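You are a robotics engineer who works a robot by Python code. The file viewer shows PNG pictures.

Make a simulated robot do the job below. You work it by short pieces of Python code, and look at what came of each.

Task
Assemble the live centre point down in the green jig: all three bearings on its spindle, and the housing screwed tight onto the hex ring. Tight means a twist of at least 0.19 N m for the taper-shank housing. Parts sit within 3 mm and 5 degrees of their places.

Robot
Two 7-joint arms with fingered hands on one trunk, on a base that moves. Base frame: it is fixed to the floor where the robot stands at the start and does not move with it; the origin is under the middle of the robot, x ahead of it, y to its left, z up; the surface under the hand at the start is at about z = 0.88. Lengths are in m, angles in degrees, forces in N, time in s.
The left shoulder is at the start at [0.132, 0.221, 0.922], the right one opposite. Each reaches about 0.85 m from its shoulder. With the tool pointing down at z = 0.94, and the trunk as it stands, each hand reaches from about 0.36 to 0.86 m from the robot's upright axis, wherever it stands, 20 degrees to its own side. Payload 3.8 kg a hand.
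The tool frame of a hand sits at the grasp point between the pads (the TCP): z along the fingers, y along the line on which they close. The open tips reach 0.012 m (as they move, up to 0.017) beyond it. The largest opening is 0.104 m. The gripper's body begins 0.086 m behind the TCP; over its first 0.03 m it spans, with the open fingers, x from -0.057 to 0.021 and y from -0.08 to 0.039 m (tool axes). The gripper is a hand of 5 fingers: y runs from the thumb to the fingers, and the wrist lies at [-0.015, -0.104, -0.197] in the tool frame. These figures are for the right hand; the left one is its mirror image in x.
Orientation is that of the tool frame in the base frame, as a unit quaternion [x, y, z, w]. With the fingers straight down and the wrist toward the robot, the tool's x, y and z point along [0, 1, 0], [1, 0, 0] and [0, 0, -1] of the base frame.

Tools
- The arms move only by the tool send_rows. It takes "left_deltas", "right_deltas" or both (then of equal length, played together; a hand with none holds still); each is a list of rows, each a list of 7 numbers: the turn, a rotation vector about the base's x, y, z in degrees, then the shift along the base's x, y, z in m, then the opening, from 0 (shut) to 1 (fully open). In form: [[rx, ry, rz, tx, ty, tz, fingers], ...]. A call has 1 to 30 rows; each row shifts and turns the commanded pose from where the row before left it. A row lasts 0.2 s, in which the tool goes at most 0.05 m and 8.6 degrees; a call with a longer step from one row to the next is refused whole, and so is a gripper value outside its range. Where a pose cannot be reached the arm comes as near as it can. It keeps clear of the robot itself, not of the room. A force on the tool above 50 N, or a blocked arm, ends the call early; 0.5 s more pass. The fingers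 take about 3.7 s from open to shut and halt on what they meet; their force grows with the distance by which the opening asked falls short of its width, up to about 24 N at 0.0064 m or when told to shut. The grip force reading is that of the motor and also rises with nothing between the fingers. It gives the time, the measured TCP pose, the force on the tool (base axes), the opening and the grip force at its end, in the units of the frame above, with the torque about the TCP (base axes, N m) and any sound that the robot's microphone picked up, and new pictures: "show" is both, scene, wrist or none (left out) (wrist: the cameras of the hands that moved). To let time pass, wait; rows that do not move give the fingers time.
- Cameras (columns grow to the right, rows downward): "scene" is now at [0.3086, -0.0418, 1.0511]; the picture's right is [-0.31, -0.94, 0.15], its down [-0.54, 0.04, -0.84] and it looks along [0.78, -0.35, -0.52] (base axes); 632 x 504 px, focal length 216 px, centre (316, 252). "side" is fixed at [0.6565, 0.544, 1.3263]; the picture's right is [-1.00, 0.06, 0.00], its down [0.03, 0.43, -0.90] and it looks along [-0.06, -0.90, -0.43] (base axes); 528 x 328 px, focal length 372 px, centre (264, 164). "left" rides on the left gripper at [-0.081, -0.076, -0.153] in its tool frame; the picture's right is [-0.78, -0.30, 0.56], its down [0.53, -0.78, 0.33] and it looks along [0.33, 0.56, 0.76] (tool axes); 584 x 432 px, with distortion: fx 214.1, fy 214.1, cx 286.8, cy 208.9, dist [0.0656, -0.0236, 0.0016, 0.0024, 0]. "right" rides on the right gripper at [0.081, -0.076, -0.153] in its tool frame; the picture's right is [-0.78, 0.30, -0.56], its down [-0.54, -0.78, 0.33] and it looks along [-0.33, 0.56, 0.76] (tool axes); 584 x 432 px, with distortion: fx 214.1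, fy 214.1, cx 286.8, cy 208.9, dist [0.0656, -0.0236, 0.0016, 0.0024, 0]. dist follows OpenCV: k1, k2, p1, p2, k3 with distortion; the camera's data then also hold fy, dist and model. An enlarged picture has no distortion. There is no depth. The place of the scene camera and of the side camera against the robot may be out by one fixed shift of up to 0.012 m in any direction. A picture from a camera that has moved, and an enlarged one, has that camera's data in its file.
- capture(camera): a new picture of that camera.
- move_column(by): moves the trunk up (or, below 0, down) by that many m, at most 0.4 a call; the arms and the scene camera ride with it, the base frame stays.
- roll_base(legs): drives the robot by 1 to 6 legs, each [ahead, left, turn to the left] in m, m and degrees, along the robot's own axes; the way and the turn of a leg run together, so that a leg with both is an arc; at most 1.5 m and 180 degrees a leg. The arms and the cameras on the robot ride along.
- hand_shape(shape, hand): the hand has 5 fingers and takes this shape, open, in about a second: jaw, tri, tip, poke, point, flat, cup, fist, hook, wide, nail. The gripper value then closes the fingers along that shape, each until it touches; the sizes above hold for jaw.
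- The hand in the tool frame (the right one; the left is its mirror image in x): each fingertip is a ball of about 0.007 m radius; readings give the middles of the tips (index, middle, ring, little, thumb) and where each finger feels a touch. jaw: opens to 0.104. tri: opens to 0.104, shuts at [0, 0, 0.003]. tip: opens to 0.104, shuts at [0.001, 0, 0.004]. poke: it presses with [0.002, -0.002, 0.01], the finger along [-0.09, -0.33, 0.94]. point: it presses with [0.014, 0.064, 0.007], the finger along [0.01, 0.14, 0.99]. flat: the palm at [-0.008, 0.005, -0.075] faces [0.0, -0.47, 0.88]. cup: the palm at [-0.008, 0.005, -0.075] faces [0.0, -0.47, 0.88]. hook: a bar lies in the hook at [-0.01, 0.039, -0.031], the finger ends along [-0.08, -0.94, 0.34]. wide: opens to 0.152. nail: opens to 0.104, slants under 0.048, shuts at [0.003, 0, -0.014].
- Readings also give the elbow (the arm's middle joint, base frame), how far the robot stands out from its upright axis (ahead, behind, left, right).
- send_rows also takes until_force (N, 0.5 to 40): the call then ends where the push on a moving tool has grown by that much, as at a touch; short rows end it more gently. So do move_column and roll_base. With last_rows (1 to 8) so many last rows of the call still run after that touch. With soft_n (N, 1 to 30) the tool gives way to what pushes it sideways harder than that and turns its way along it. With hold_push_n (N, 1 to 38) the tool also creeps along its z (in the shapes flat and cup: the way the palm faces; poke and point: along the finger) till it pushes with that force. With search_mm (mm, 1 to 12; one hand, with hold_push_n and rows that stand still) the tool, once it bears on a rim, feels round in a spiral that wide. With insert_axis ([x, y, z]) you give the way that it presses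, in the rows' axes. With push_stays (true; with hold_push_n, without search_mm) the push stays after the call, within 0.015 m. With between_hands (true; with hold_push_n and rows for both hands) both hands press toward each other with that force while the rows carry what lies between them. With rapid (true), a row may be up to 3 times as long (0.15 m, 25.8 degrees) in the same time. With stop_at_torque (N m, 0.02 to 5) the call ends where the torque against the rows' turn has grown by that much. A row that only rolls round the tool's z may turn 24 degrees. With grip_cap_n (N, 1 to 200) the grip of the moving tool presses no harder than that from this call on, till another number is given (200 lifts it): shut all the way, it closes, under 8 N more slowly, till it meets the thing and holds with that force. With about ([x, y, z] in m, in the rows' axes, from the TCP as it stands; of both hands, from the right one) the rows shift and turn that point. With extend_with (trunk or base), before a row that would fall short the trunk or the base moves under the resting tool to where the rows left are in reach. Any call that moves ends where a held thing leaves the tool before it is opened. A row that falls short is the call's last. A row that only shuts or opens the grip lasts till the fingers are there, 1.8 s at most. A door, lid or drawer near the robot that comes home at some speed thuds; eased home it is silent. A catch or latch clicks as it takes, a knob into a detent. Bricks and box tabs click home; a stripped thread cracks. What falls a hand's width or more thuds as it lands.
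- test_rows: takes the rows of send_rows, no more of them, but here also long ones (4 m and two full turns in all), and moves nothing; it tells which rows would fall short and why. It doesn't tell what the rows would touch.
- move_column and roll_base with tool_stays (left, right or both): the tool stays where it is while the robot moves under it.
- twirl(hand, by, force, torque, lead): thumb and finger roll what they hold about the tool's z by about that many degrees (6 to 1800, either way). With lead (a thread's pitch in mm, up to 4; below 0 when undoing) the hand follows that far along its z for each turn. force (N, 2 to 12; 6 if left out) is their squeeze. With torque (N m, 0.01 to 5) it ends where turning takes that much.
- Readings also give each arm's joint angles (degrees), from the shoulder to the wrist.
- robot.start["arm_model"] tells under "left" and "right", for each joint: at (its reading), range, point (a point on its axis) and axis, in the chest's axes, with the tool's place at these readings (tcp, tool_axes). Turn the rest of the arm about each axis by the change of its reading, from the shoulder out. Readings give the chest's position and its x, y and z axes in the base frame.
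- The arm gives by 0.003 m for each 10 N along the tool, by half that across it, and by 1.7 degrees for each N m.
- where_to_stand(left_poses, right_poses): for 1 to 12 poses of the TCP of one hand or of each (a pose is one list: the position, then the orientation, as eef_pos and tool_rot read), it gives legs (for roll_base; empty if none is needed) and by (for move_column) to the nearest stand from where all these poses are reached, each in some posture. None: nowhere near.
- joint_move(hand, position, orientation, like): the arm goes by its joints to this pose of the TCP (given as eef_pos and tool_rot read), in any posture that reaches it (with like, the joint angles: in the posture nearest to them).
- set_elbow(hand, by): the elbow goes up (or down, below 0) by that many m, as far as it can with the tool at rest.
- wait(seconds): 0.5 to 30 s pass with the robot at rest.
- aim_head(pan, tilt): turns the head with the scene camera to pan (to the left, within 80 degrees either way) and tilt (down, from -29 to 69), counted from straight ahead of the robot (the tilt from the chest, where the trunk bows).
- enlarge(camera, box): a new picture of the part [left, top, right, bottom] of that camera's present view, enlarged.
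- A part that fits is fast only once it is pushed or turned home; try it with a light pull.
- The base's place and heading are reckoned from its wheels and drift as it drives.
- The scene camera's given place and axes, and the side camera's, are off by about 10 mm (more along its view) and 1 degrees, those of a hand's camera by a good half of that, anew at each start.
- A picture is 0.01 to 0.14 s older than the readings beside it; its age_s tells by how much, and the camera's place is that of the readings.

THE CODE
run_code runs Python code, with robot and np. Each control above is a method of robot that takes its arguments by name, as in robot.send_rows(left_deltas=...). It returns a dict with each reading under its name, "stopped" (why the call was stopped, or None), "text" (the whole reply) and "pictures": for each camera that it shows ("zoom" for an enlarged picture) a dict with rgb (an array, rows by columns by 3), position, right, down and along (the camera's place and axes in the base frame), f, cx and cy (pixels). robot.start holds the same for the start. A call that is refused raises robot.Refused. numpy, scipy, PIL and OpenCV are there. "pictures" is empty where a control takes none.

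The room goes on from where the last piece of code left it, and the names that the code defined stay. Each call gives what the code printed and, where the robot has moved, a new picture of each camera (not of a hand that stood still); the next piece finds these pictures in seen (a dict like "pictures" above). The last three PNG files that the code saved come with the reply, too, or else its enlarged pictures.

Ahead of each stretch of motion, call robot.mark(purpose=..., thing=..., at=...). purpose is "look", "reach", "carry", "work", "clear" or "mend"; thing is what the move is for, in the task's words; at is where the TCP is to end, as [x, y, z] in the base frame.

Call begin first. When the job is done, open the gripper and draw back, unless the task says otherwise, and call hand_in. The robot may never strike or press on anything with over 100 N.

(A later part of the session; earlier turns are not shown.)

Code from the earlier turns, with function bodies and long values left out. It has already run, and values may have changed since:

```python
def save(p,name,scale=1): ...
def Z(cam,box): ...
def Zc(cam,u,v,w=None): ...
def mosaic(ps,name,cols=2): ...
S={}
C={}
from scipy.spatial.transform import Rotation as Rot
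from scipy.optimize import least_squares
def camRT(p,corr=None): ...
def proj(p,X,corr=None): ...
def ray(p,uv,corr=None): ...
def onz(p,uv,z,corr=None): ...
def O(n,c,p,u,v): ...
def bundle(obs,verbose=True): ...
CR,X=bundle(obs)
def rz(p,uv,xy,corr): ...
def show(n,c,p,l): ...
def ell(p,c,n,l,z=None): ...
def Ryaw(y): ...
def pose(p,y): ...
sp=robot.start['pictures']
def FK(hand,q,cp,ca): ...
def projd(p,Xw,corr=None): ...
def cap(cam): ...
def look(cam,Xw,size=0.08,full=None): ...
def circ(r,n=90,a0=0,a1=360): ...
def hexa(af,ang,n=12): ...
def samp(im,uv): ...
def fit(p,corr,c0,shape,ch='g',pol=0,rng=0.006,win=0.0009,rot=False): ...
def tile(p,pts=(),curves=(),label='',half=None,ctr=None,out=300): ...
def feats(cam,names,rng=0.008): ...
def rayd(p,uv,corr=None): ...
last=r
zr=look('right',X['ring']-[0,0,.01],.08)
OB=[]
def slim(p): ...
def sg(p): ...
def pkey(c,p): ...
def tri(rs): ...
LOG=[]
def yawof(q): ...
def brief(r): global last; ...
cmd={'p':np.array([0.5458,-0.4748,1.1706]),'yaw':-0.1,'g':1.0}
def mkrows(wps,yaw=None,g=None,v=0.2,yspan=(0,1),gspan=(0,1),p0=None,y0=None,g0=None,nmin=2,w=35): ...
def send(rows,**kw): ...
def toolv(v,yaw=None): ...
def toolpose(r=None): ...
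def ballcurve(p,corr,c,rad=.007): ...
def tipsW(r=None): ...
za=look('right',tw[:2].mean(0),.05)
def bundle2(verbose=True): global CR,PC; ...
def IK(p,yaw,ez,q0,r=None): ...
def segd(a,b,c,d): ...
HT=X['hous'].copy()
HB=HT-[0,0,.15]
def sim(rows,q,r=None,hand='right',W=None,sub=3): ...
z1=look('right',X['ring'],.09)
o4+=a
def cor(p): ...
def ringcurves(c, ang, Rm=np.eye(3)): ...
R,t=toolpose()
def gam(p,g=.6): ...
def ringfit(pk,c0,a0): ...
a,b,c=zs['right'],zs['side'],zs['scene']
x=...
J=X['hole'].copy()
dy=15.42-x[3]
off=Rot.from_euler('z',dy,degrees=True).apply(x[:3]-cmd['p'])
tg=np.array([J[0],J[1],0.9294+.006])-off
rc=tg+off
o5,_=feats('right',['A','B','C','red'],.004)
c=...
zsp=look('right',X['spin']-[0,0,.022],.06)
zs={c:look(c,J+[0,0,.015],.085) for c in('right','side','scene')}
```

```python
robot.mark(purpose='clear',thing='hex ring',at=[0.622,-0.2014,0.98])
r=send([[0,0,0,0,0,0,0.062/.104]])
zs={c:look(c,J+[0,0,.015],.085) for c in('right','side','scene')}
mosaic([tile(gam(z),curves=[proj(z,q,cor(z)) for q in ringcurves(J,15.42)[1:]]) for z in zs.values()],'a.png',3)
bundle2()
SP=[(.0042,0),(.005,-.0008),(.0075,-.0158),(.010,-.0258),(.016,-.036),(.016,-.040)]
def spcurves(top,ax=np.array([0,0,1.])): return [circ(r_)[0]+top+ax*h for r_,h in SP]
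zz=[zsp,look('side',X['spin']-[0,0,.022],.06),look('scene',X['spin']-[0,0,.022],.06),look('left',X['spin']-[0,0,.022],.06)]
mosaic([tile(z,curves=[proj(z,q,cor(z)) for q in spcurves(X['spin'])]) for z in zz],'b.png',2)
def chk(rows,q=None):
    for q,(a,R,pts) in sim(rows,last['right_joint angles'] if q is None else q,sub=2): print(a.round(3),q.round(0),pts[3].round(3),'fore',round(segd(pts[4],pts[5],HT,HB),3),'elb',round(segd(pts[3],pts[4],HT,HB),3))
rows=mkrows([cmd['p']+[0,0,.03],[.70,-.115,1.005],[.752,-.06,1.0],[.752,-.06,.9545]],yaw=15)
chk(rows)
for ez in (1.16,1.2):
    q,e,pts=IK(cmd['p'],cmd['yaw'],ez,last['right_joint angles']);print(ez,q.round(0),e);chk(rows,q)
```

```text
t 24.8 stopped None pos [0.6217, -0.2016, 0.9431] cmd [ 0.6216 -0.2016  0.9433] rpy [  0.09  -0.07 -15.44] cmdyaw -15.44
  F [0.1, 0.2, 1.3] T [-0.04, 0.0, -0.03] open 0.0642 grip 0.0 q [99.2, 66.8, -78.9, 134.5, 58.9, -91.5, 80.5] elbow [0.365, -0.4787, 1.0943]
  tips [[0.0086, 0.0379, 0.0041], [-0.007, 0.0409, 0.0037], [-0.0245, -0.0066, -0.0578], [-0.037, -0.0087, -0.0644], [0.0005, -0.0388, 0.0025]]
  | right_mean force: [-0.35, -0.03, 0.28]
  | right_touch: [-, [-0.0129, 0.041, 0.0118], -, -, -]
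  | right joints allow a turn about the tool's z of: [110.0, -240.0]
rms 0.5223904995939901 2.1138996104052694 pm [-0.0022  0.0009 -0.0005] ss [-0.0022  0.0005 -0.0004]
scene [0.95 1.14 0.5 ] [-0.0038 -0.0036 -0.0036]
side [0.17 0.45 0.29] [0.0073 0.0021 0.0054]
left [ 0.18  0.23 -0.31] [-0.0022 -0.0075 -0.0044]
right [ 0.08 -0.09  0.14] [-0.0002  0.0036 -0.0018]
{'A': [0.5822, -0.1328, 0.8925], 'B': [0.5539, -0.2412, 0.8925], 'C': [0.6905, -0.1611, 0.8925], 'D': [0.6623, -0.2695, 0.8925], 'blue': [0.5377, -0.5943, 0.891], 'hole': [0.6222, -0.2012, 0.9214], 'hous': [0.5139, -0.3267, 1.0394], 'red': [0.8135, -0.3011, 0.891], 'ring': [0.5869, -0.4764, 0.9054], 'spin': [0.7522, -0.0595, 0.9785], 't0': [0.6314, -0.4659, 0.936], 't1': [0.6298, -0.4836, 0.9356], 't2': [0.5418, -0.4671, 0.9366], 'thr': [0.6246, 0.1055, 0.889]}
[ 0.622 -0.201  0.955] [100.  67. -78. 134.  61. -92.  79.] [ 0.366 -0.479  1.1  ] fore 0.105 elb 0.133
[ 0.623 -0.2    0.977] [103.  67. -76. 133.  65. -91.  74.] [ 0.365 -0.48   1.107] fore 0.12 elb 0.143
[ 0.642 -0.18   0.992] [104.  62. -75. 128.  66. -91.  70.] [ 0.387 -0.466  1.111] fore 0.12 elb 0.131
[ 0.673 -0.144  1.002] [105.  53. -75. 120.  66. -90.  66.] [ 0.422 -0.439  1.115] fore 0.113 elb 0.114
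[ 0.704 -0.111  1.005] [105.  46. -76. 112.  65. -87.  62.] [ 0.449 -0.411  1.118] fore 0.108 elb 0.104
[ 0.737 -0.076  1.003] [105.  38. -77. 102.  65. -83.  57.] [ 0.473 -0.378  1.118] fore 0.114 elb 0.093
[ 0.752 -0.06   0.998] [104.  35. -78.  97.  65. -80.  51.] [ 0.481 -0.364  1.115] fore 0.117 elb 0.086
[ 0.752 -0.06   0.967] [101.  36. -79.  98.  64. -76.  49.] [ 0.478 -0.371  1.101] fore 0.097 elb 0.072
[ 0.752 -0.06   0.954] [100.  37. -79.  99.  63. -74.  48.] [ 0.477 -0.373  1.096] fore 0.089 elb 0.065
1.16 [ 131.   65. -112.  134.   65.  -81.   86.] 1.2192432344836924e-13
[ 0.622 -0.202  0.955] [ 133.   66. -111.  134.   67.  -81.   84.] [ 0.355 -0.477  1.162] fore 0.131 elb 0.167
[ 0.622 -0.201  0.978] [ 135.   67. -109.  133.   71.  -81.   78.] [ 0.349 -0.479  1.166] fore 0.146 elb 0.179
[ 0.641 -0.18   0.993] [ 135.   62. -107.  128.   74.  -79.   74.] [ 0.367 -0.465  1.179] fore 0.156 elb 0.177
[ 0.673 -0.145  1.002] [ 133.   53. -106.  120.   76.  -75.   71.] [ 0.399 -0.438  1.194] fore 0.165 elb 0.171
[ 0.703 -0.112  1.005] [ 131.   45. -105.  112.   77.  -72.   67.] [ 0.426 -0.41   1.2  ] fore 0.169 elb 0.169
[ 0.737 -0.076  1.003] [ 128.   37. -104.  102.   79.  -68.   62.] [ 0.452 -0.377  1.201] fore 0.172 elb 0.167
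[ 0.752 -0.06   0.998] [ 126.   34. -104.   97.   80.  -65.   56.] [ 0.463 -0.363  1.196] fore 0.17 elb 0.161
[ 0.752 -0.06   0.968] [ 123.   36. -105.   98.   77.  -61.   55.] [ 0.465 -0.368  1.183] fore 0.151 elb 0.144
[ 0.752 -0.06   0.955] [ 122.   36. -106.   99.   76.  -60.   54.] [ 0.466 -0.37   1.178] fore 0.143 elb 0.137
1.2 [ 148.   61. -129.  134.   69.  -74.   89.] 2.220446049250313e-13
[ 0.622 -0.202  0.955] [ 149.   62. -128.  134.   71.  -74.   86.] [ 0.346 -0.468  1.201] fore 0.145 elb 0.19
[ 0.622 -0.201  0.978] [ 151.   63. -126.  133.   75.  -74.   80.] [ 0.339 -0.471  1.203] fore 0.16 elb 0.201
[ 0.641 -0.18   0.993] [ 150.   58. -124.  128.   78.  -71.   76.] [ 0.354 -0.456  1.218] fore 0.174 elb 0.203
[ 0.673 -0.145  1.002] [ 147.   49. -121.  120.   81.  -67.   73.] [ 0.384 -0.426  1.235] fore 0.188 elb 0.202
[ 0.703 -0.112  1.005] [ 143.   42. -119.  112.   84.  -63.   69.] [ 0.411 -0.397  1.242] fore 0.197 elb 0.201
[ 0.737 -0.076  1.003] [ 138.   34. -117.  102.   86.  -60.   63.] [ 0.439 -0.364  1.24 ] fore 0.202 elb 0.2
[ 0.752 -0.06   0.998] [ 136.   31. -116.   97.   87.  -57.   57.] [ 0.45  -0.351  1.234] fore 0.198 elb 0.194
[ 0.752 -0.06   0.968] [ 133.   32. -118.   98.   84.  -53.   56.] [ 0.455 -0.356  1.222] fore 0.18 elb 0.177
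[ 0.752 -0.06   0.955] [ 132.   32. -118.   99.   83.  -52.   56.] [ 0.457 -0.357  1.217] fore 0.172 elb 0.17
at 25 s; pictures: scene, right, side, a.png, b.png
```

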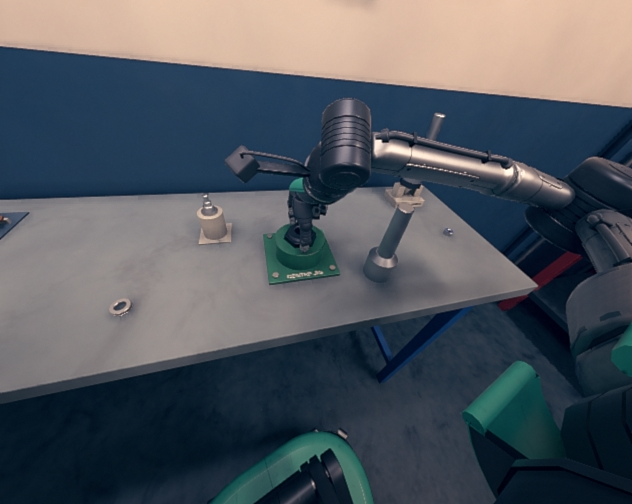

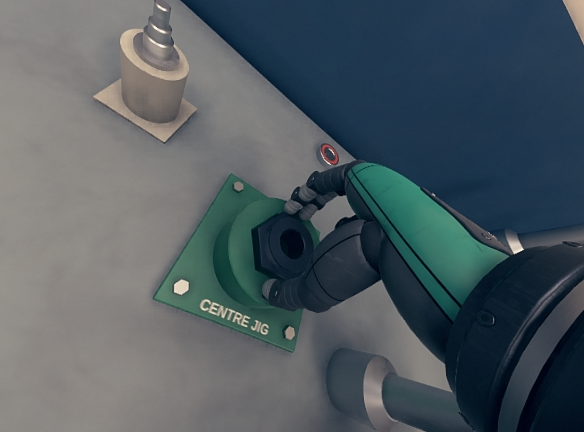

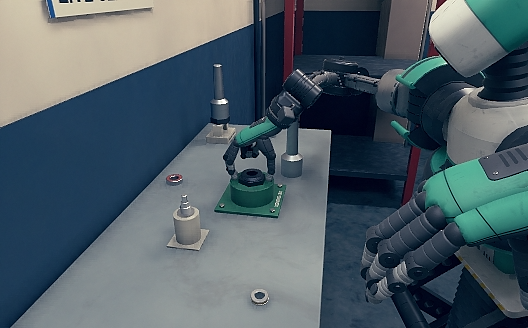

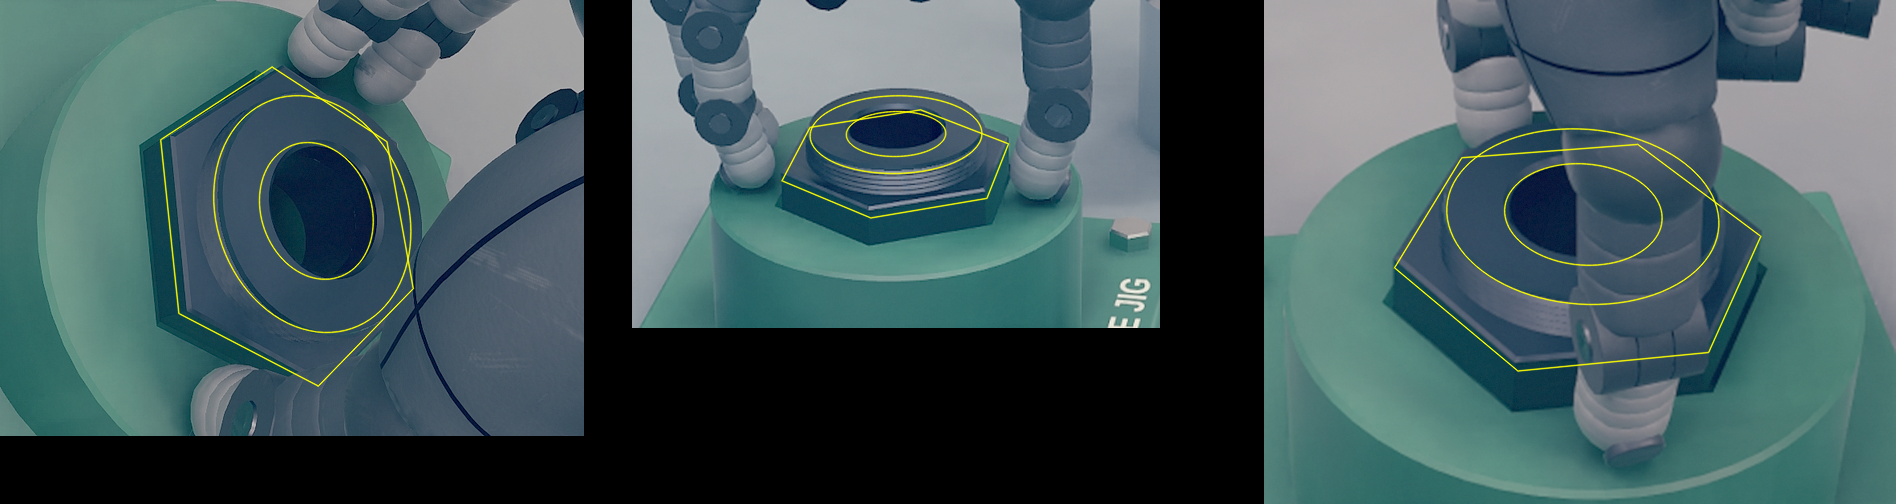

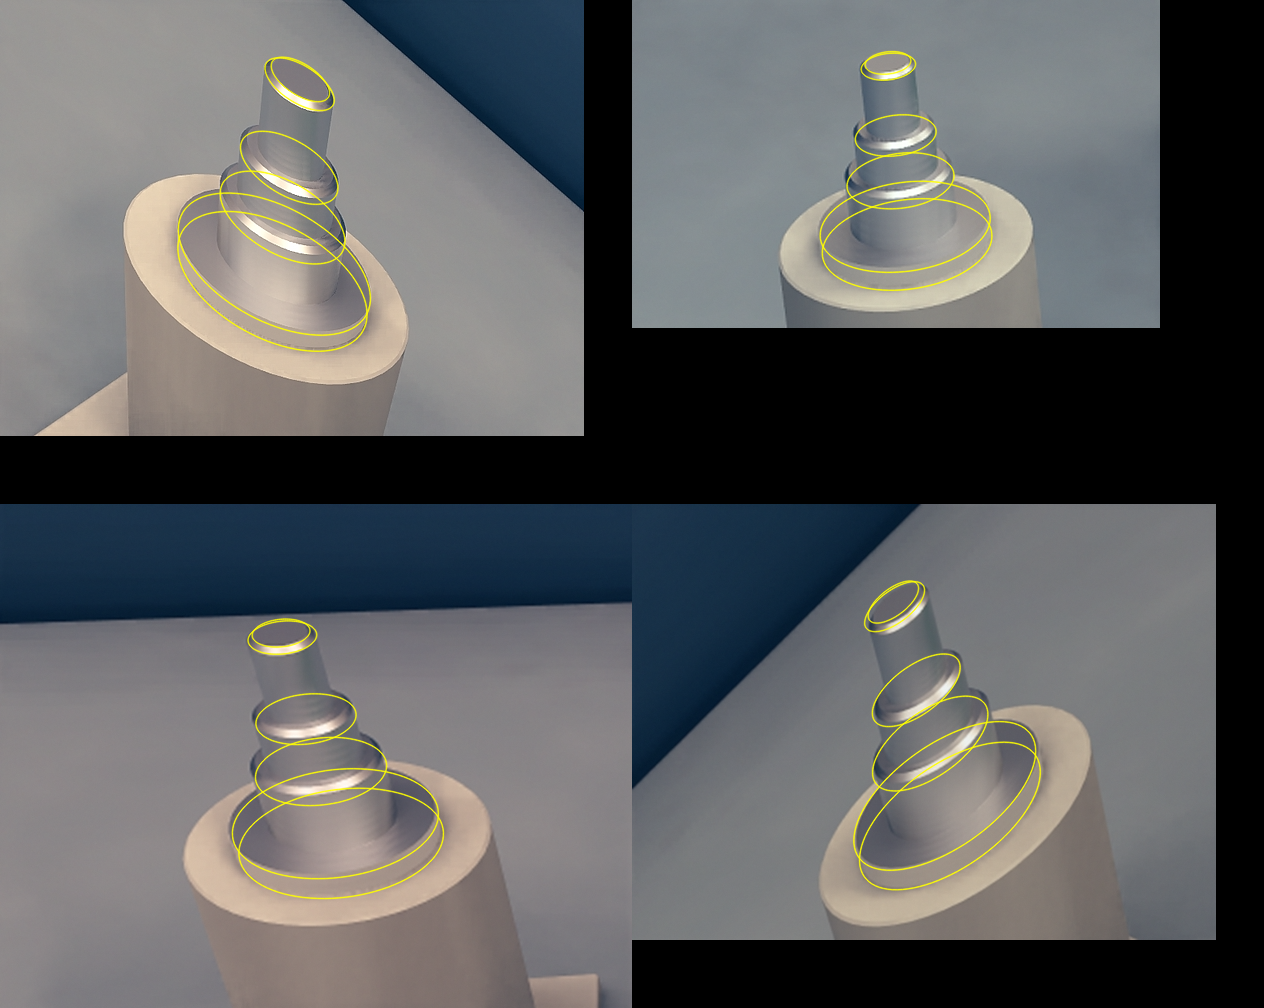

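```python
zq={c:look(c,J+[0,0,.018],.06) for c in('right','side','scene','left')}
mosaic([gam(z) for z in zq.values() if z is not None],'a.png',2)
pc=X['hole']+Rot.from_euler('z',-14.55,degrees=True).apply([-.07,.07,0]);pc[2]=.884
zp={c:look(c,pc,.03) for c in('right','side','scene','left')}
mosaic([gam(z) for z in zp.values() if z is not None],'b.png',2)
print([k for k,z in zq.items() if z is not None],[k for k,z in zp.items() if z is not None])
```

```text
['right', 'side', 'scene'] ['right', 'side', 'scene', 'left']
at 25 s; pictures: a.png, b.png
```

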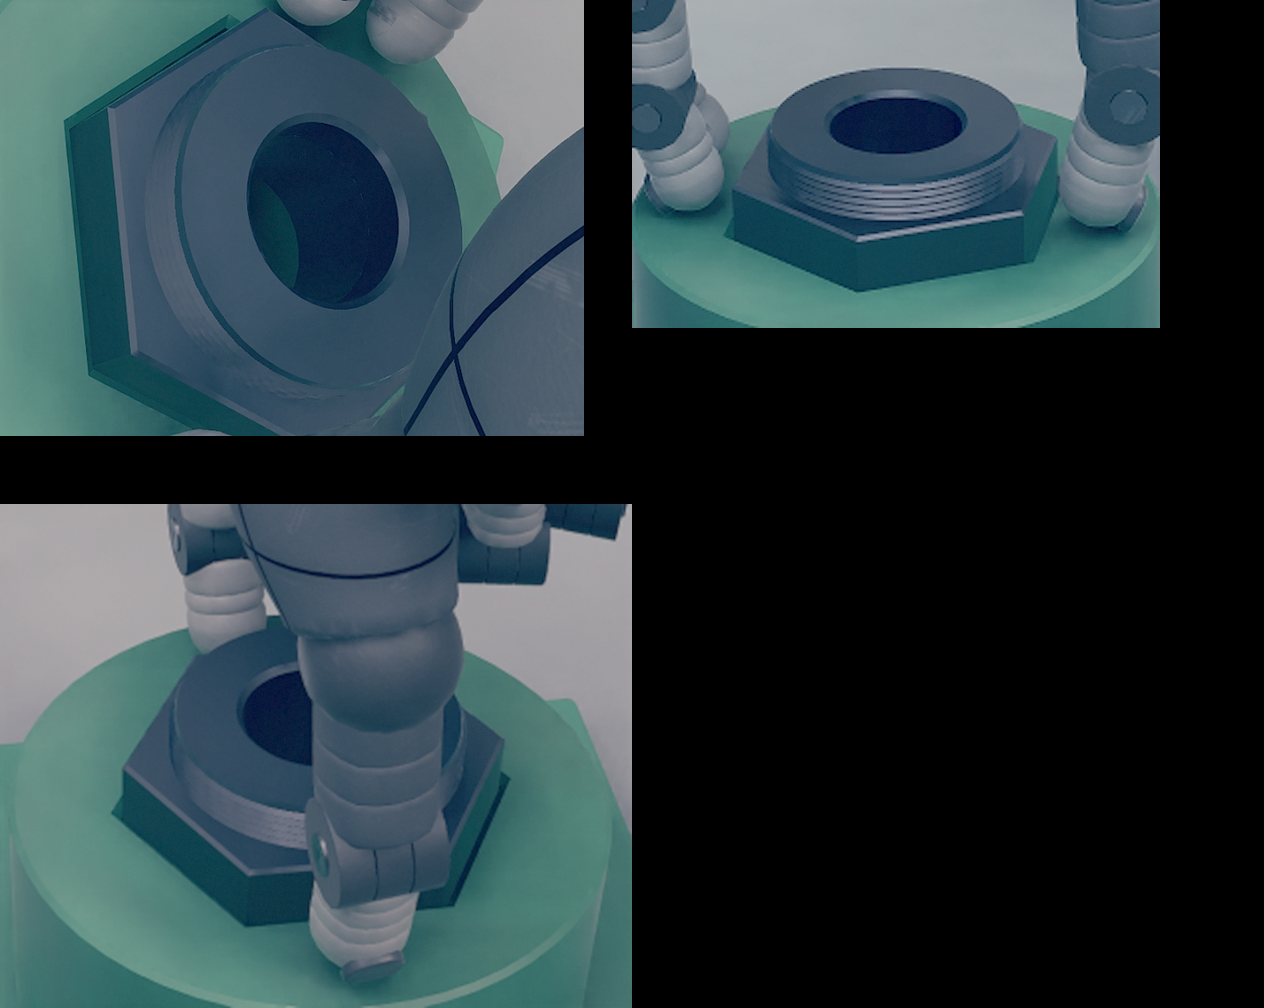

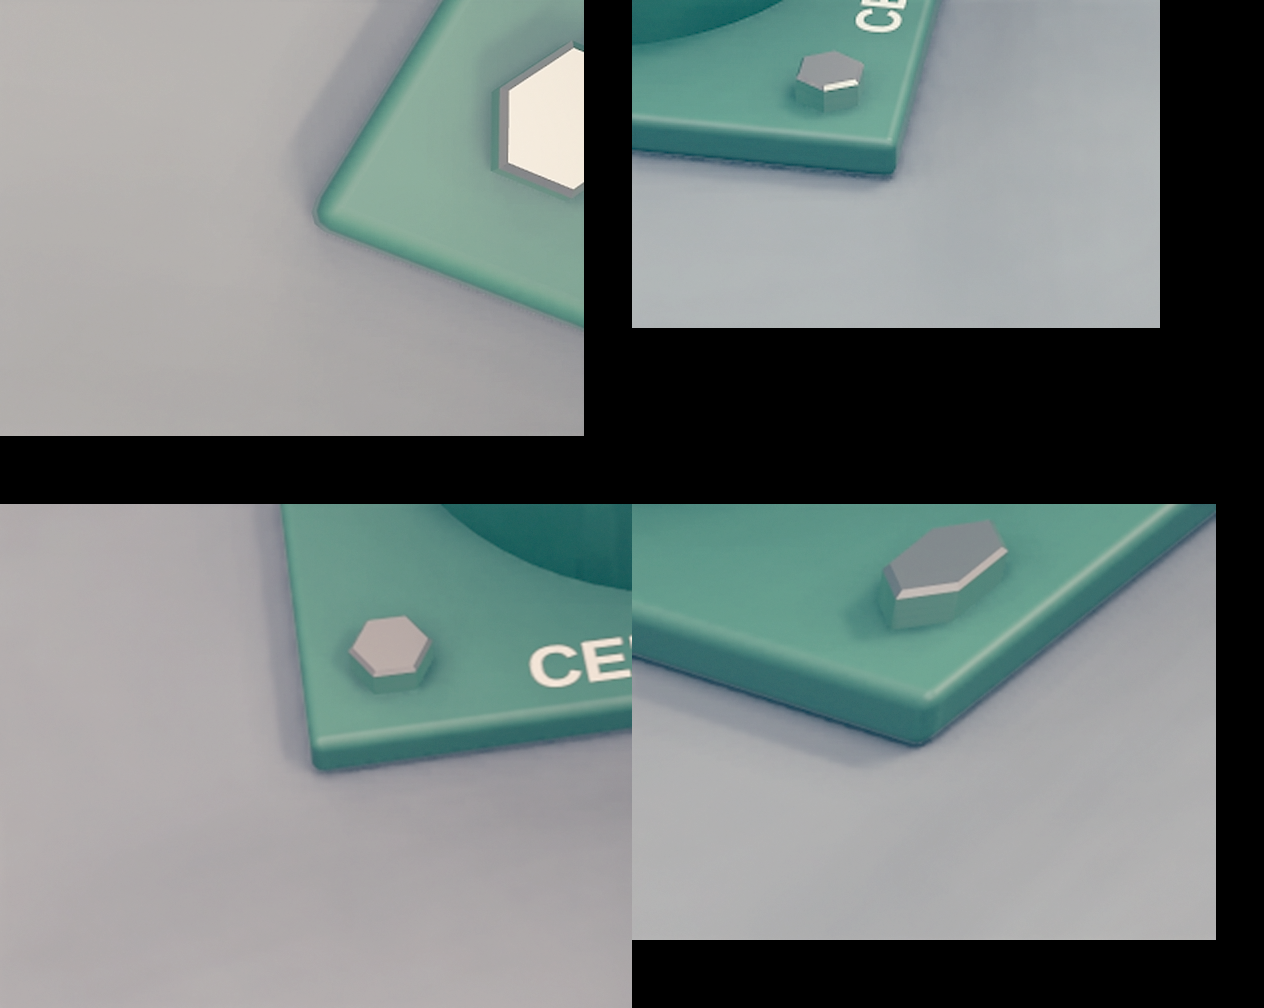

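```python
o6,_=feats('right',['A','B','red'],.004)
for n,c,p,uv in o6: OB.append((n,c,slim(p),uv,sg(p),False))
def posefit(o):
    p0=o[0][2];c=o[0][1];b=CR[c]
    s=least_squares(lambda e:np.concatenate([(proj(p,X[n],b+e)[0]-uv)/sg(p) for n,_,p,uv in o]+[e/np.array([.0012]*3+[.0007]*3)]),np.zeros(6),x_scale=1e-3)
    PC[pkey(c,p0)]=b+s.x;return s.x
print(posefit(o6))
a,b,c=zq['right'],zq['side'],zq['scene']
pk=[(a,0,(267,8)),(a,1,(109,108)),(a,2,(131,354)),(b,0,(100,190)),(b,1,(225,243)),(b,2,(391,217)),(b,3,(426,141)),(c,1,(123,266)),(c,2,(247,372)),(c,4,(504,238))]
s=least_squares(lambda x:np.concatenate([proj(z,x[:3]+Rot.from_euler('zxy',x[3:6],degrees=True).apply([x[6]*np.cos(k*np.pi/3),x[6]*np.sin(k*np.pi/3),0]),cor(z))[0]-uv for z,k,uv in pk]),np.r_[J+[0,0,.017],15,0,0,.0317],x_scale=[1e-3]*3+[1]*3+[1e-3]);print(s.x.round(4),np.abs(s.fun).max())
RT_=tri([ray(a,(328,211),cor(a)),ray(b,(264,122),cor(b))]);print('ring top',RT_)
print('plate corner bottom',tri([ray(zp['side'],(261,178),cor(zp['side'])),ray(zp['scene'],(315,267),cor(zp['scene'])),ray(zp['left'],(288,243),cor(zp['left']))]))
c0=PC[pkey('scene',C['b3'])]
for n,p,cc,uv,rad in (('thr',S['b3'],CR['side'],(262,269),.014),('red',S['red'],CR['side'],(250,232),.021),('blue',S['ring'],CR['side'],(345,111),.011),('hous',S['hous'],CR['side'],(262,309),.028),('ring',S['ring'],CR['side'],(212,293),.0317)):
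    t,d=ray(p,uv,cc);e=t[:2]-X[n][:2];ss=min(np.roots([d[:2]@d[:2],2*e@d[:2],e@e-rad**2]));print(n,'lowest seen z',(t+ss*d)[2].round(4))
```

```text
right A d [-0.13 -1.09] dr -0.03 rot 0.00 q 1.00
right B d [-0.2  -1.61] dr -0.03 rot 0.00 q 1.00
right red d [ 0.76 -1.42] dr 0.05 rot 0.00 q 0.84
[ 2.70561764e-04  1.84827626e-07  1.13882861e-03 -1.15085446e-03
 -7.62930273e-05  2.27049756e-04]
[ 0.6221 -0.2011  0.9386 14.3392  0.2694 -0.0329  0.0317] 2.226578394198441
ring top [ 0.62193173 -0.20059967  0.94773141]
plate corner bottom [ 0.57226043 -0.11629192  0.88019397]
thr lowest seen z 0.881
red lowest seen z 0.8797
blue lowest seen z 0.8801
hous lowest seen z 0.8805
ring lowest seen z 0.8804
at 25 s; pictures: 364_zoom.png, 365_zoom.png, 366_zoom.png
```

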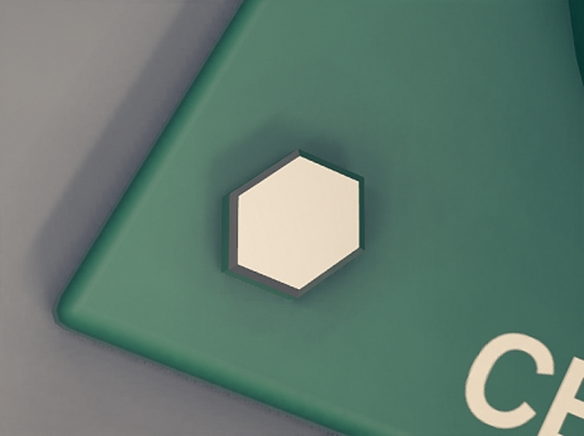

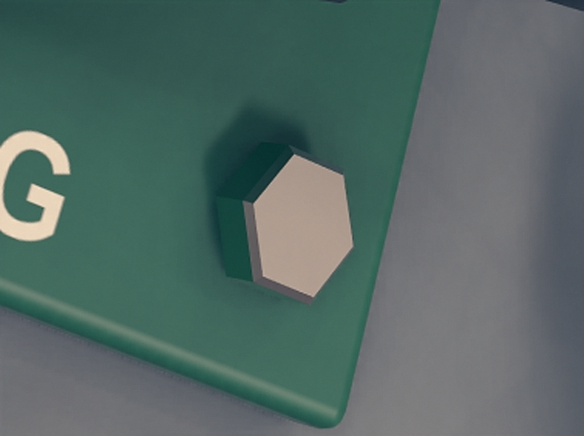

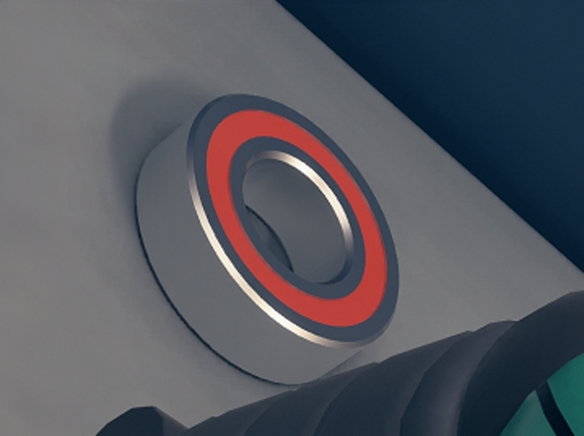

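```python
ZT=0.8795;J=np.array([0.6221,-0.2011,0.9214])
cmd['p']=np.array([0.6221,-0.2010,0.943])
robot.mark(purpose='reach',thing='spindle',at=[0.7522,-0.0595,0.956])
r=send(mkrows([cmd['p']+[0,0,.025],[.655,-.165,.995]],yaw=-6,v=.15,yspan=(.3,1)))
r=robot.set_elbow(hand='right',by=float(1.2-r['right_elbow'][2]));brief(r)
if r['right_elbow'][2]>1.16:
    r=send(mkrows([[.735,-.078,1.003],[.7522,-.0595,.995],[.7522,-.0595,.985]],yaw=15,g=.036/.104,v=.15))
```

```text
t 26.1 stopped None pos [0.6552, -0.1646, 0.9934] cmd [ 0.655 -0.165  0.995] rpy [-0.01  0.16 -6.49] cmdyaw -6.0
  F [-0.7, -0.7, 0.0] T [-0.03, -0.01, 0.03] open 0.0626 grip 0.0 q [103.2, 57.7, -74.2, 124.8, 65.2, -92.0, 69.9] elbow [0.4033, -0.4534, 1.1113]
  tips [[0.0086, 0.0379, 0.0041], [-0.009, 0.0386, 0.0041], [-0.0255, -0.0073, -0.0555], [-0.036, -0.0093, -0.0618], [0.0005, -0.0388, 0.0025]]
  | right joints allow a turn about the tool's z of: [130.0, -220.0]
t 27.6 stopped None pos [0.6552, -0.1641, 0.9932] cmd [ 0.655 -0.165  0.995] rpy [ 0.08  0.09 -6.32] cmdyaw -6.0
  F [-0.9, 0.5, 0.6] T [-0.01, 0.02, 0.03] open 0.0626 grip 0.1 q [139.3, 56.4, -113.3, 124.7, 76.0, -74.8, 75.6] elbow [0.3786, -0.4496, 1.2019]
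  tips [[0.0086, 0.0379, 0.0041], [-0.009, 0.0386, 0.0041], [-0.0255, -0.0073, -0.0555], [-0.036, -0.0093, -0.0618], [0.0005, -0.0388, 0.0025]]
t 29.5 stopped None pos [0.7511, -0.0604, 0.9851] cmd [ 0.7522 -0.0595  0.985 ] rpy [ 0.16 -0.02 14.79] cmdyaw 15.0
  F [0.3, 0.0, 0.3] T [-0.01, -0.03, 0.0] open 0.0346 grip 0.0 q [127.9, 35.0, -108.3, 98.1, 82.0, -59.6, 53.1] elbow [0.4567, -0.3666, 1.1977]
  tips [[0.009, 0.0246, 0.0045], [-0.0088, 0.0247, 0.0034], [-0.0251, -0.0069, -0.056], [-0.0365, -0.0077, -0.0621], [0.0002, -0.022, 0.0023]]
  | right joints allow a turn about the tool's z of: [120.0, -120.0]
at 29 s; pictures: scene, right, side
```

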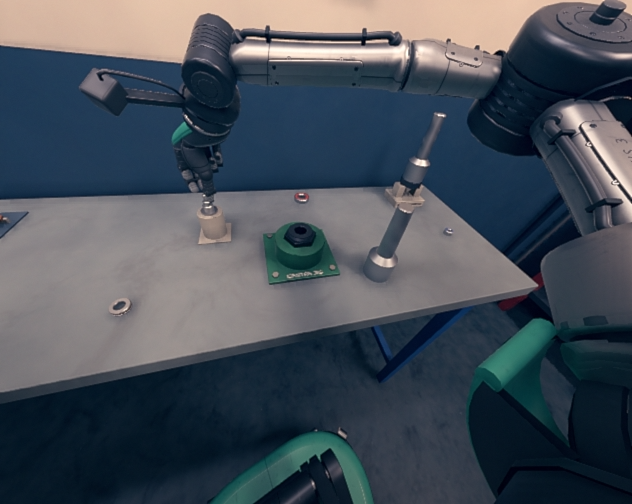

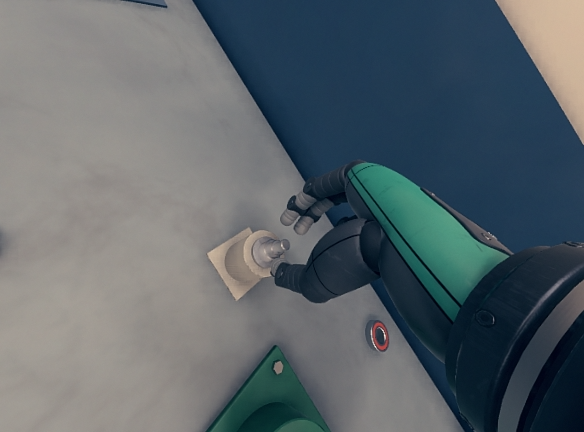

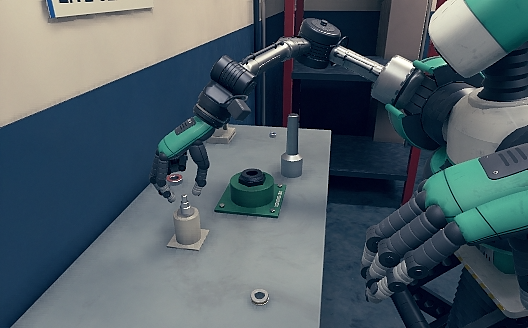

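```python
CIT=[]
def addcit(r,p):
    R,t=toolpose(r);Rc,tc=camRT(p);CIT.append((R.T@(tc-t),R.T@Rc))
addcit(robot.start,sp['right']);addcit(LOG[0][2],zr);addcit(LOG[1][2],za);addcit(LOG[3][2],z1);addcit(LOG[5][2],o4[0][2]);addcit(LOG[6][2],zsp);addcit(LOG[8][2],zq['right']);addcit(last,seen['right'])
print(np.array([c[0] for c in CIT]).round(4),np.mean([c[0] for c in CIT],0))
tct=np.array([.081,-.076,-.153]);Rct=Rot.from_matrix([c[1] for c in CIT]).mean().as_matrix()
def truetool(names,rng=.004):
    o,tl=feats('right',names,rng);e=posefit(o);Rc,tc=camRT(o[0][2],e);R=Rc@Rct.T;t=tc-R@tct
    print('true tool',t.round(4),yawof(Rot.from_matrix(R).as_quat()).round(2),'read',last['right_eef_pos'],'cmd',cmd['p'].round(4));return R,t,tl
SP=[(.0042,0),(.005,-.0008),(.0075,-.0148),(.010,-.0238),(.016,-.035),(.016,-.039)]
R,t,tl=truetool(['C','red','spin'])
tw=np.array(last['right_fingertips'])[[0,1,4]]@R.T+t
zz=[look(c,X['spin']-[0,0,.005],.07) for c in ('right','side','scene','left')]
mosaic([tile(z,curves=[proj(z,q,cor(z)) for q in spcurves(X['spin'])]+[ballcurve(z,cor(z),a) for a in tw]) for z in zz],'a.png',2)
```

```text
[[ 0.0795 -0.0761 -0.1537]
 [ 0.0823 -0.0785 -0.1505]
 [ 0.0817 -0.0766 -0.1524]
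 [ 0.0816 -0.0769 -0.1517]
 [ 0.081  -0.0759 -0.1505]
 [ 0.0819 -0.0775 -0.1512]
 [ 0.0815 -0.0762 -0.1516]
 [ 0.081  -0.077  -0.1507]] [ 0.08132223 -0.07685513 -0.15153426]
right C d [ 0.54 -1.81] dr -0.06 rot 0.00 q 0.83
right red d [ 0.22 -1.65] dr 0.04 rot 0.00 q 0.96
right spin d [ 0.54 -1.75] dr 0.03 rot 0.00 q 0.67
true tool [ 0.7495 -0.0593  0.9831] [ 0.07 -0.09 14.73] read [0.7511, -0.0604, 0.9851] cmd [ 0.7522 -0.0595  0.985 ]
at 29 s; pictures: a.png
```

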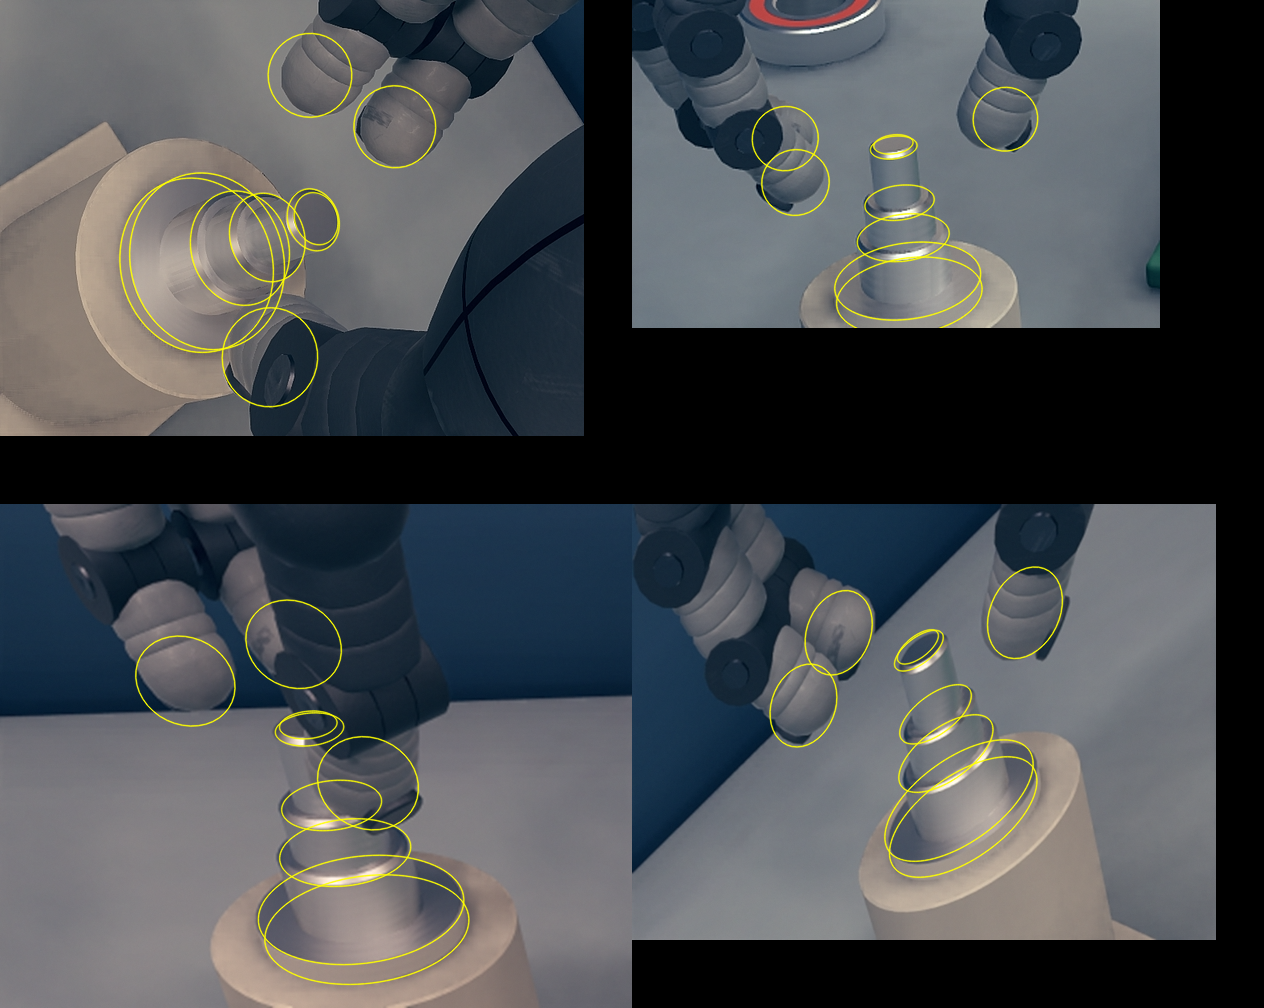

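```python
tct=np.array([.0815,-.0769,-.152])
cmd['p']=np.array([0.7505,-0.0596,0.9841])
tg=X['spin']-toolv([0,.0018,0]);tg[2]=0.9558
r=send(mkrows([tg],g=.030/.104,v=.06))
if not r['stopped'] and np.linalg.norm(r['right_force'])<3:
    r=send([[0,0,0,0,0,0,0]],grip_cap_n=12)
R,t,tl=truetool(['C','red'])
zz=[look(c,X['spin']-[0,0,.02],.07) for c in ('right','side','scene','left')]
mosaic([tile(z,curves=[proj(z,q,cor(z)) for q in spcurves(X['spin'])[::4]]) for z in zz],'a.png',2)
```

```text
t 30.8 stopped None pos [0.7516, -0.0607, 0.9553] cmd [ 0.7504 -0.06    0.9558] rpy [ 0.16 -0.02 14.63] cmdyaw 15.0
  F [-0.3, -0.6, -0.2] T [-0.02, 0.0, 0.01] open 0.0284 grip 0.0 q [126.3, 35.1, -110.9, 99.3, 78.8, -56.7, 55.7] elbow [0.4636, -0.3674, 1.1938]
  tips [[0.0094, 0.0216, 0.0037], [-0.0083, 0.0221, 0.004], [-0.0251, -0.0069, -0.056], [-0.0367, -0.0077, -0.0623], [0.0005, -0.0224, 0.003]]
  | right joints allow a turn about the tool's z of: [120.0, -120.0]
t 32.3 stopped None pos [0.7516, -0.0608, 0.9552] cmd [ 0.7504 -0.06    0.9558] rpy [ 0.23 -0.11 14.63] cmdyaw 15.0
  F [0.0, -0.2, -0.2] T [0.03, -0.01, -0.06] open 0.0146 grip 8.8 q [126.3, 35.1, -110.9, 99.3, 78.8, -56.6, 55.7] elbow [0.4636, -0.3674, 1.1938]
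  tips [[0.0093, 0.0136, 0.0035], [-0.0088, 0.0124, 0.0025], [-0.0249, -0.0073, -0.061], [-0.0358, -0.0075, -0.067], [0.0001, -0.0154, 0.0031]]
  | right_mean force: [0.01, 0.26, 0.52]
  | right_touch: [[0.0076, 0.0104, 0.0057], [-0.0051, 0.0079, 0.0022], -, -, [0.0004, -0.0091, 0.0028]]
  | right joints allow a turn about the tool's z of: [120.0, -120.0]
right C d [1.27 0.29] dr -0.06 rot 0.00 q 0.83
right red d [0.92 0.47] dr 0.02 rot 0.00 q 0.83
true tool [ 0.7512 -0.0603  0.9559] [ 0.12 -0.13 14.63] read [0.7516, -0.0608, 0.9552] cmd [ 0.7504 -0.06    0.9558]
at 32 s; pictures: scene, right, side, a.png
```

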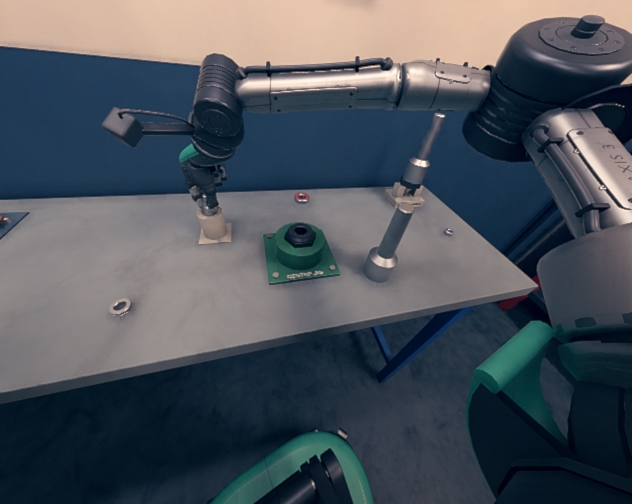

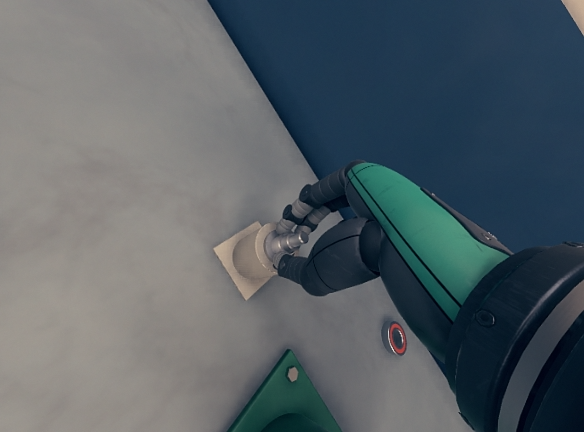

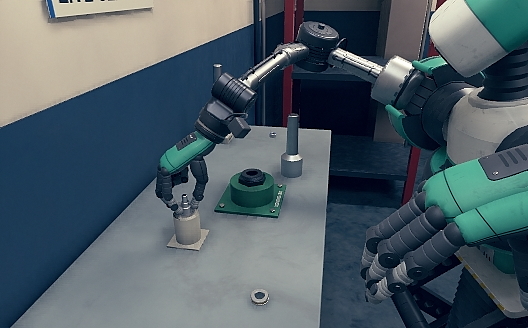

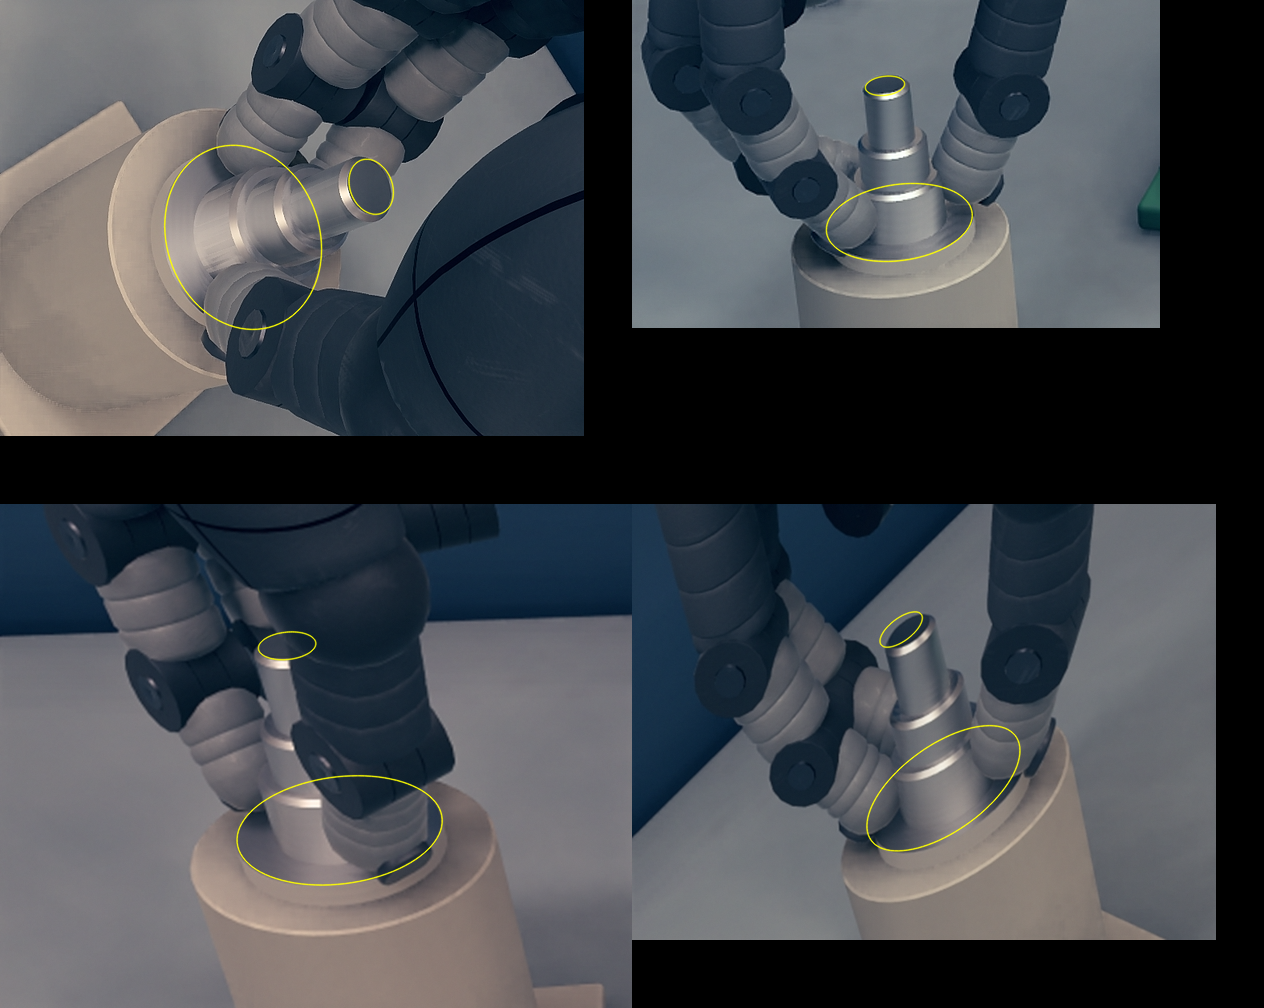

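```python
cmd['p']=t.copy()
robot.mark(purpose='carry',thing='spindle',at=[0.6221,-0.2011,0.964])
r=send(mkrows([cmd['p']+[0,0,.07]],v=.07))
zz=[look(c,X['spin']+[0,0,.07-.045],.13) for c in ('right','side','scene','left')]
mosaic(zz,'a.png',2)
```

```text
t 34.1 stopped None pos [0.7523, -0.0617, 1.0254] cmd [ 0.7512 -0.0603  1.0259] rpy [ 0.16 -0.02 14.63] cmdyaw 15.0
  F [-0.1, 0.4, -2.5] T [-0.02, -0.01, -0.01] open 0.0063 grip 12.0 q [131.1, 34.3, -106.3, 95.3, 86.8, -62.8, 49.5] elbow [0.453, -0.3616, 1.2168]
  tips [[0.0081, 0.0083, 0.004], [-0.0087, 0.0071, 0.0021], [-0.0251, -0.0045, -0.0669], [-0.0372, -0.0064, -0.07], [0.0018, -0.0082, 0.0027]]
  | right_touch: [[0.0052, 0.0055, 0.0042], [-0.0055, 0.0043, 0.0073], -, -, [0.0011, -0.0027, 0.0022]]
  | right joints allow a turn about the tool's z of: [110.0, -110.0]
Traceback (most recent call last):
  File "code30", line 5, in <module>
    mosaic(zz,'a.png',2)
    ~~~~~~^^^^^^^^^^^^^^
  File "code2", line 14, in mosaic
    ims=[Image.fromarray(np.asarray(p['rgb']).astype(np.uint8)) for p in ps]
                                    ~^^^^^^^
TypeError: 'NoneType' object is not subscriptable
at 34 s; pictures: scene, right, side, 399_zoom.png, 401_zoom.png, 403_zoom.png
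```

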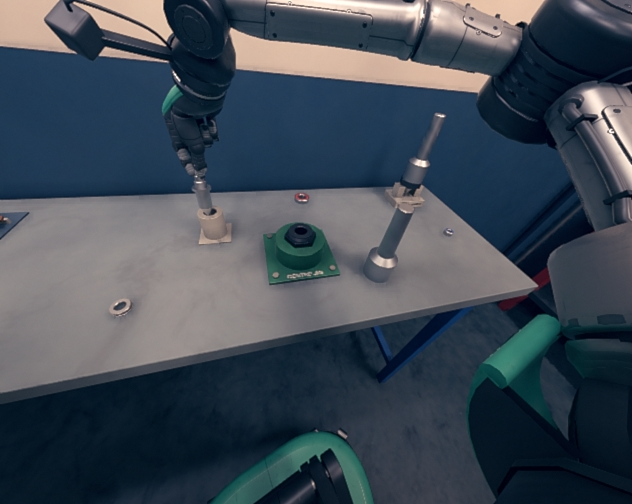

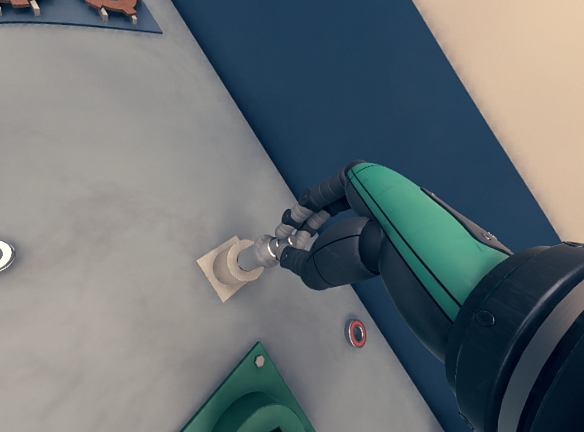

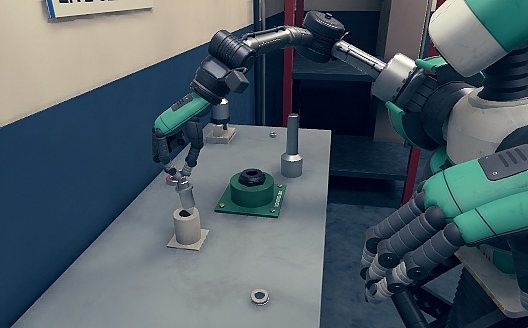

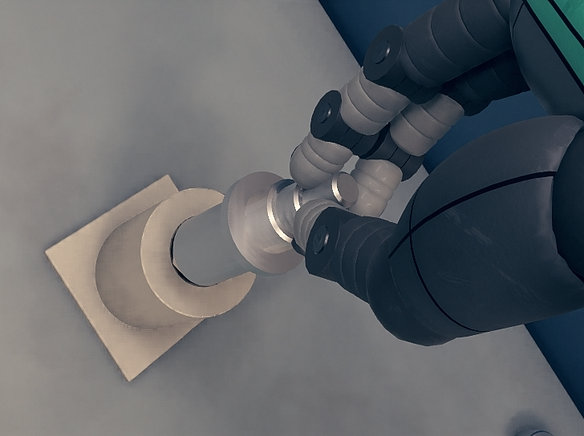

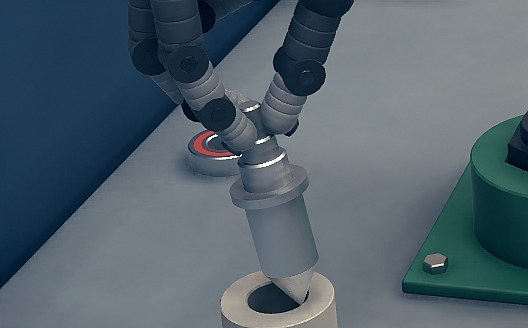

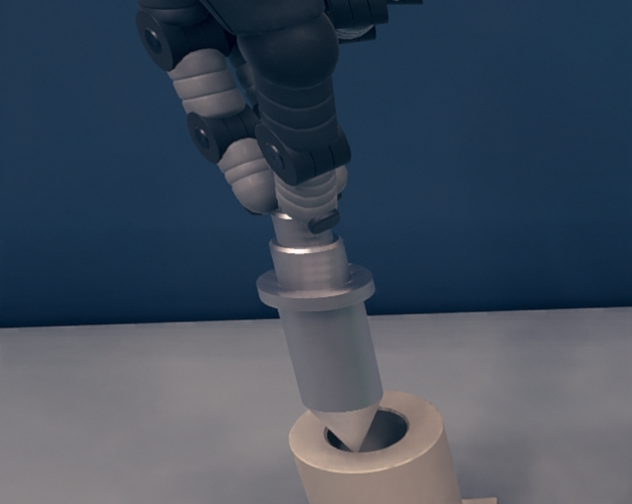

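```python
_m=mosaic
def mosaic(ps,name,cols=2): _m([p for p in ps if p is not None],name,cols)
q=np.array([.748,-.06,.985])
zA={c:look(c,q,.11) for c in ('side','scene','left')};zA['right']=look('right',q+[0,0,.025],.06)
r=robot.wait(seconds=1.5);brief(r)
zB={c:look(c,q,.11) for c in ('side','scene','left')};zB['right']=look('right',q+[0,0,.025],.06)
mosaic(list(zA.values()),'a.png',2);mosaic(list(zB.values()),'b.png',2)
```

```text
t 35.6 stopped None pos [0.7523, -0.0617, 1.025] cmd [ 0.7512 -0.0603  1.0259] rpy [ 0.16 -0.02 14.63] cmdyaw 15.0
  F [0.1, 0.6, -2.3] T [-0.02, 0.0, 0.02] open 0.0045 grip 11.4 q [131.1, 34.3, -106.3, 95.3, 86.8, -62.8, 49.5] elbow [0.4542, -0.3635, 1.2142]
  tips [[0.0085, 0.008, 0.0038], [-0.0085, 0.0051, 0.0017], [-0.0251, -0.0045, -0.0669], [-0.0372, -0.0064, -0.07], [0.0006, -0.0066, 0.0017]]
  | right_mean force: [-0.08, 0.1, -2.19]
  | right_touch: [[0.0067, 0.0059, 0.0041], [-0.0043, 0.0041, 0.0037], -, -, [0.001, -0.0009, 0.0019]]
at 36 s; pictures: scene, side, a.png, b.png
```

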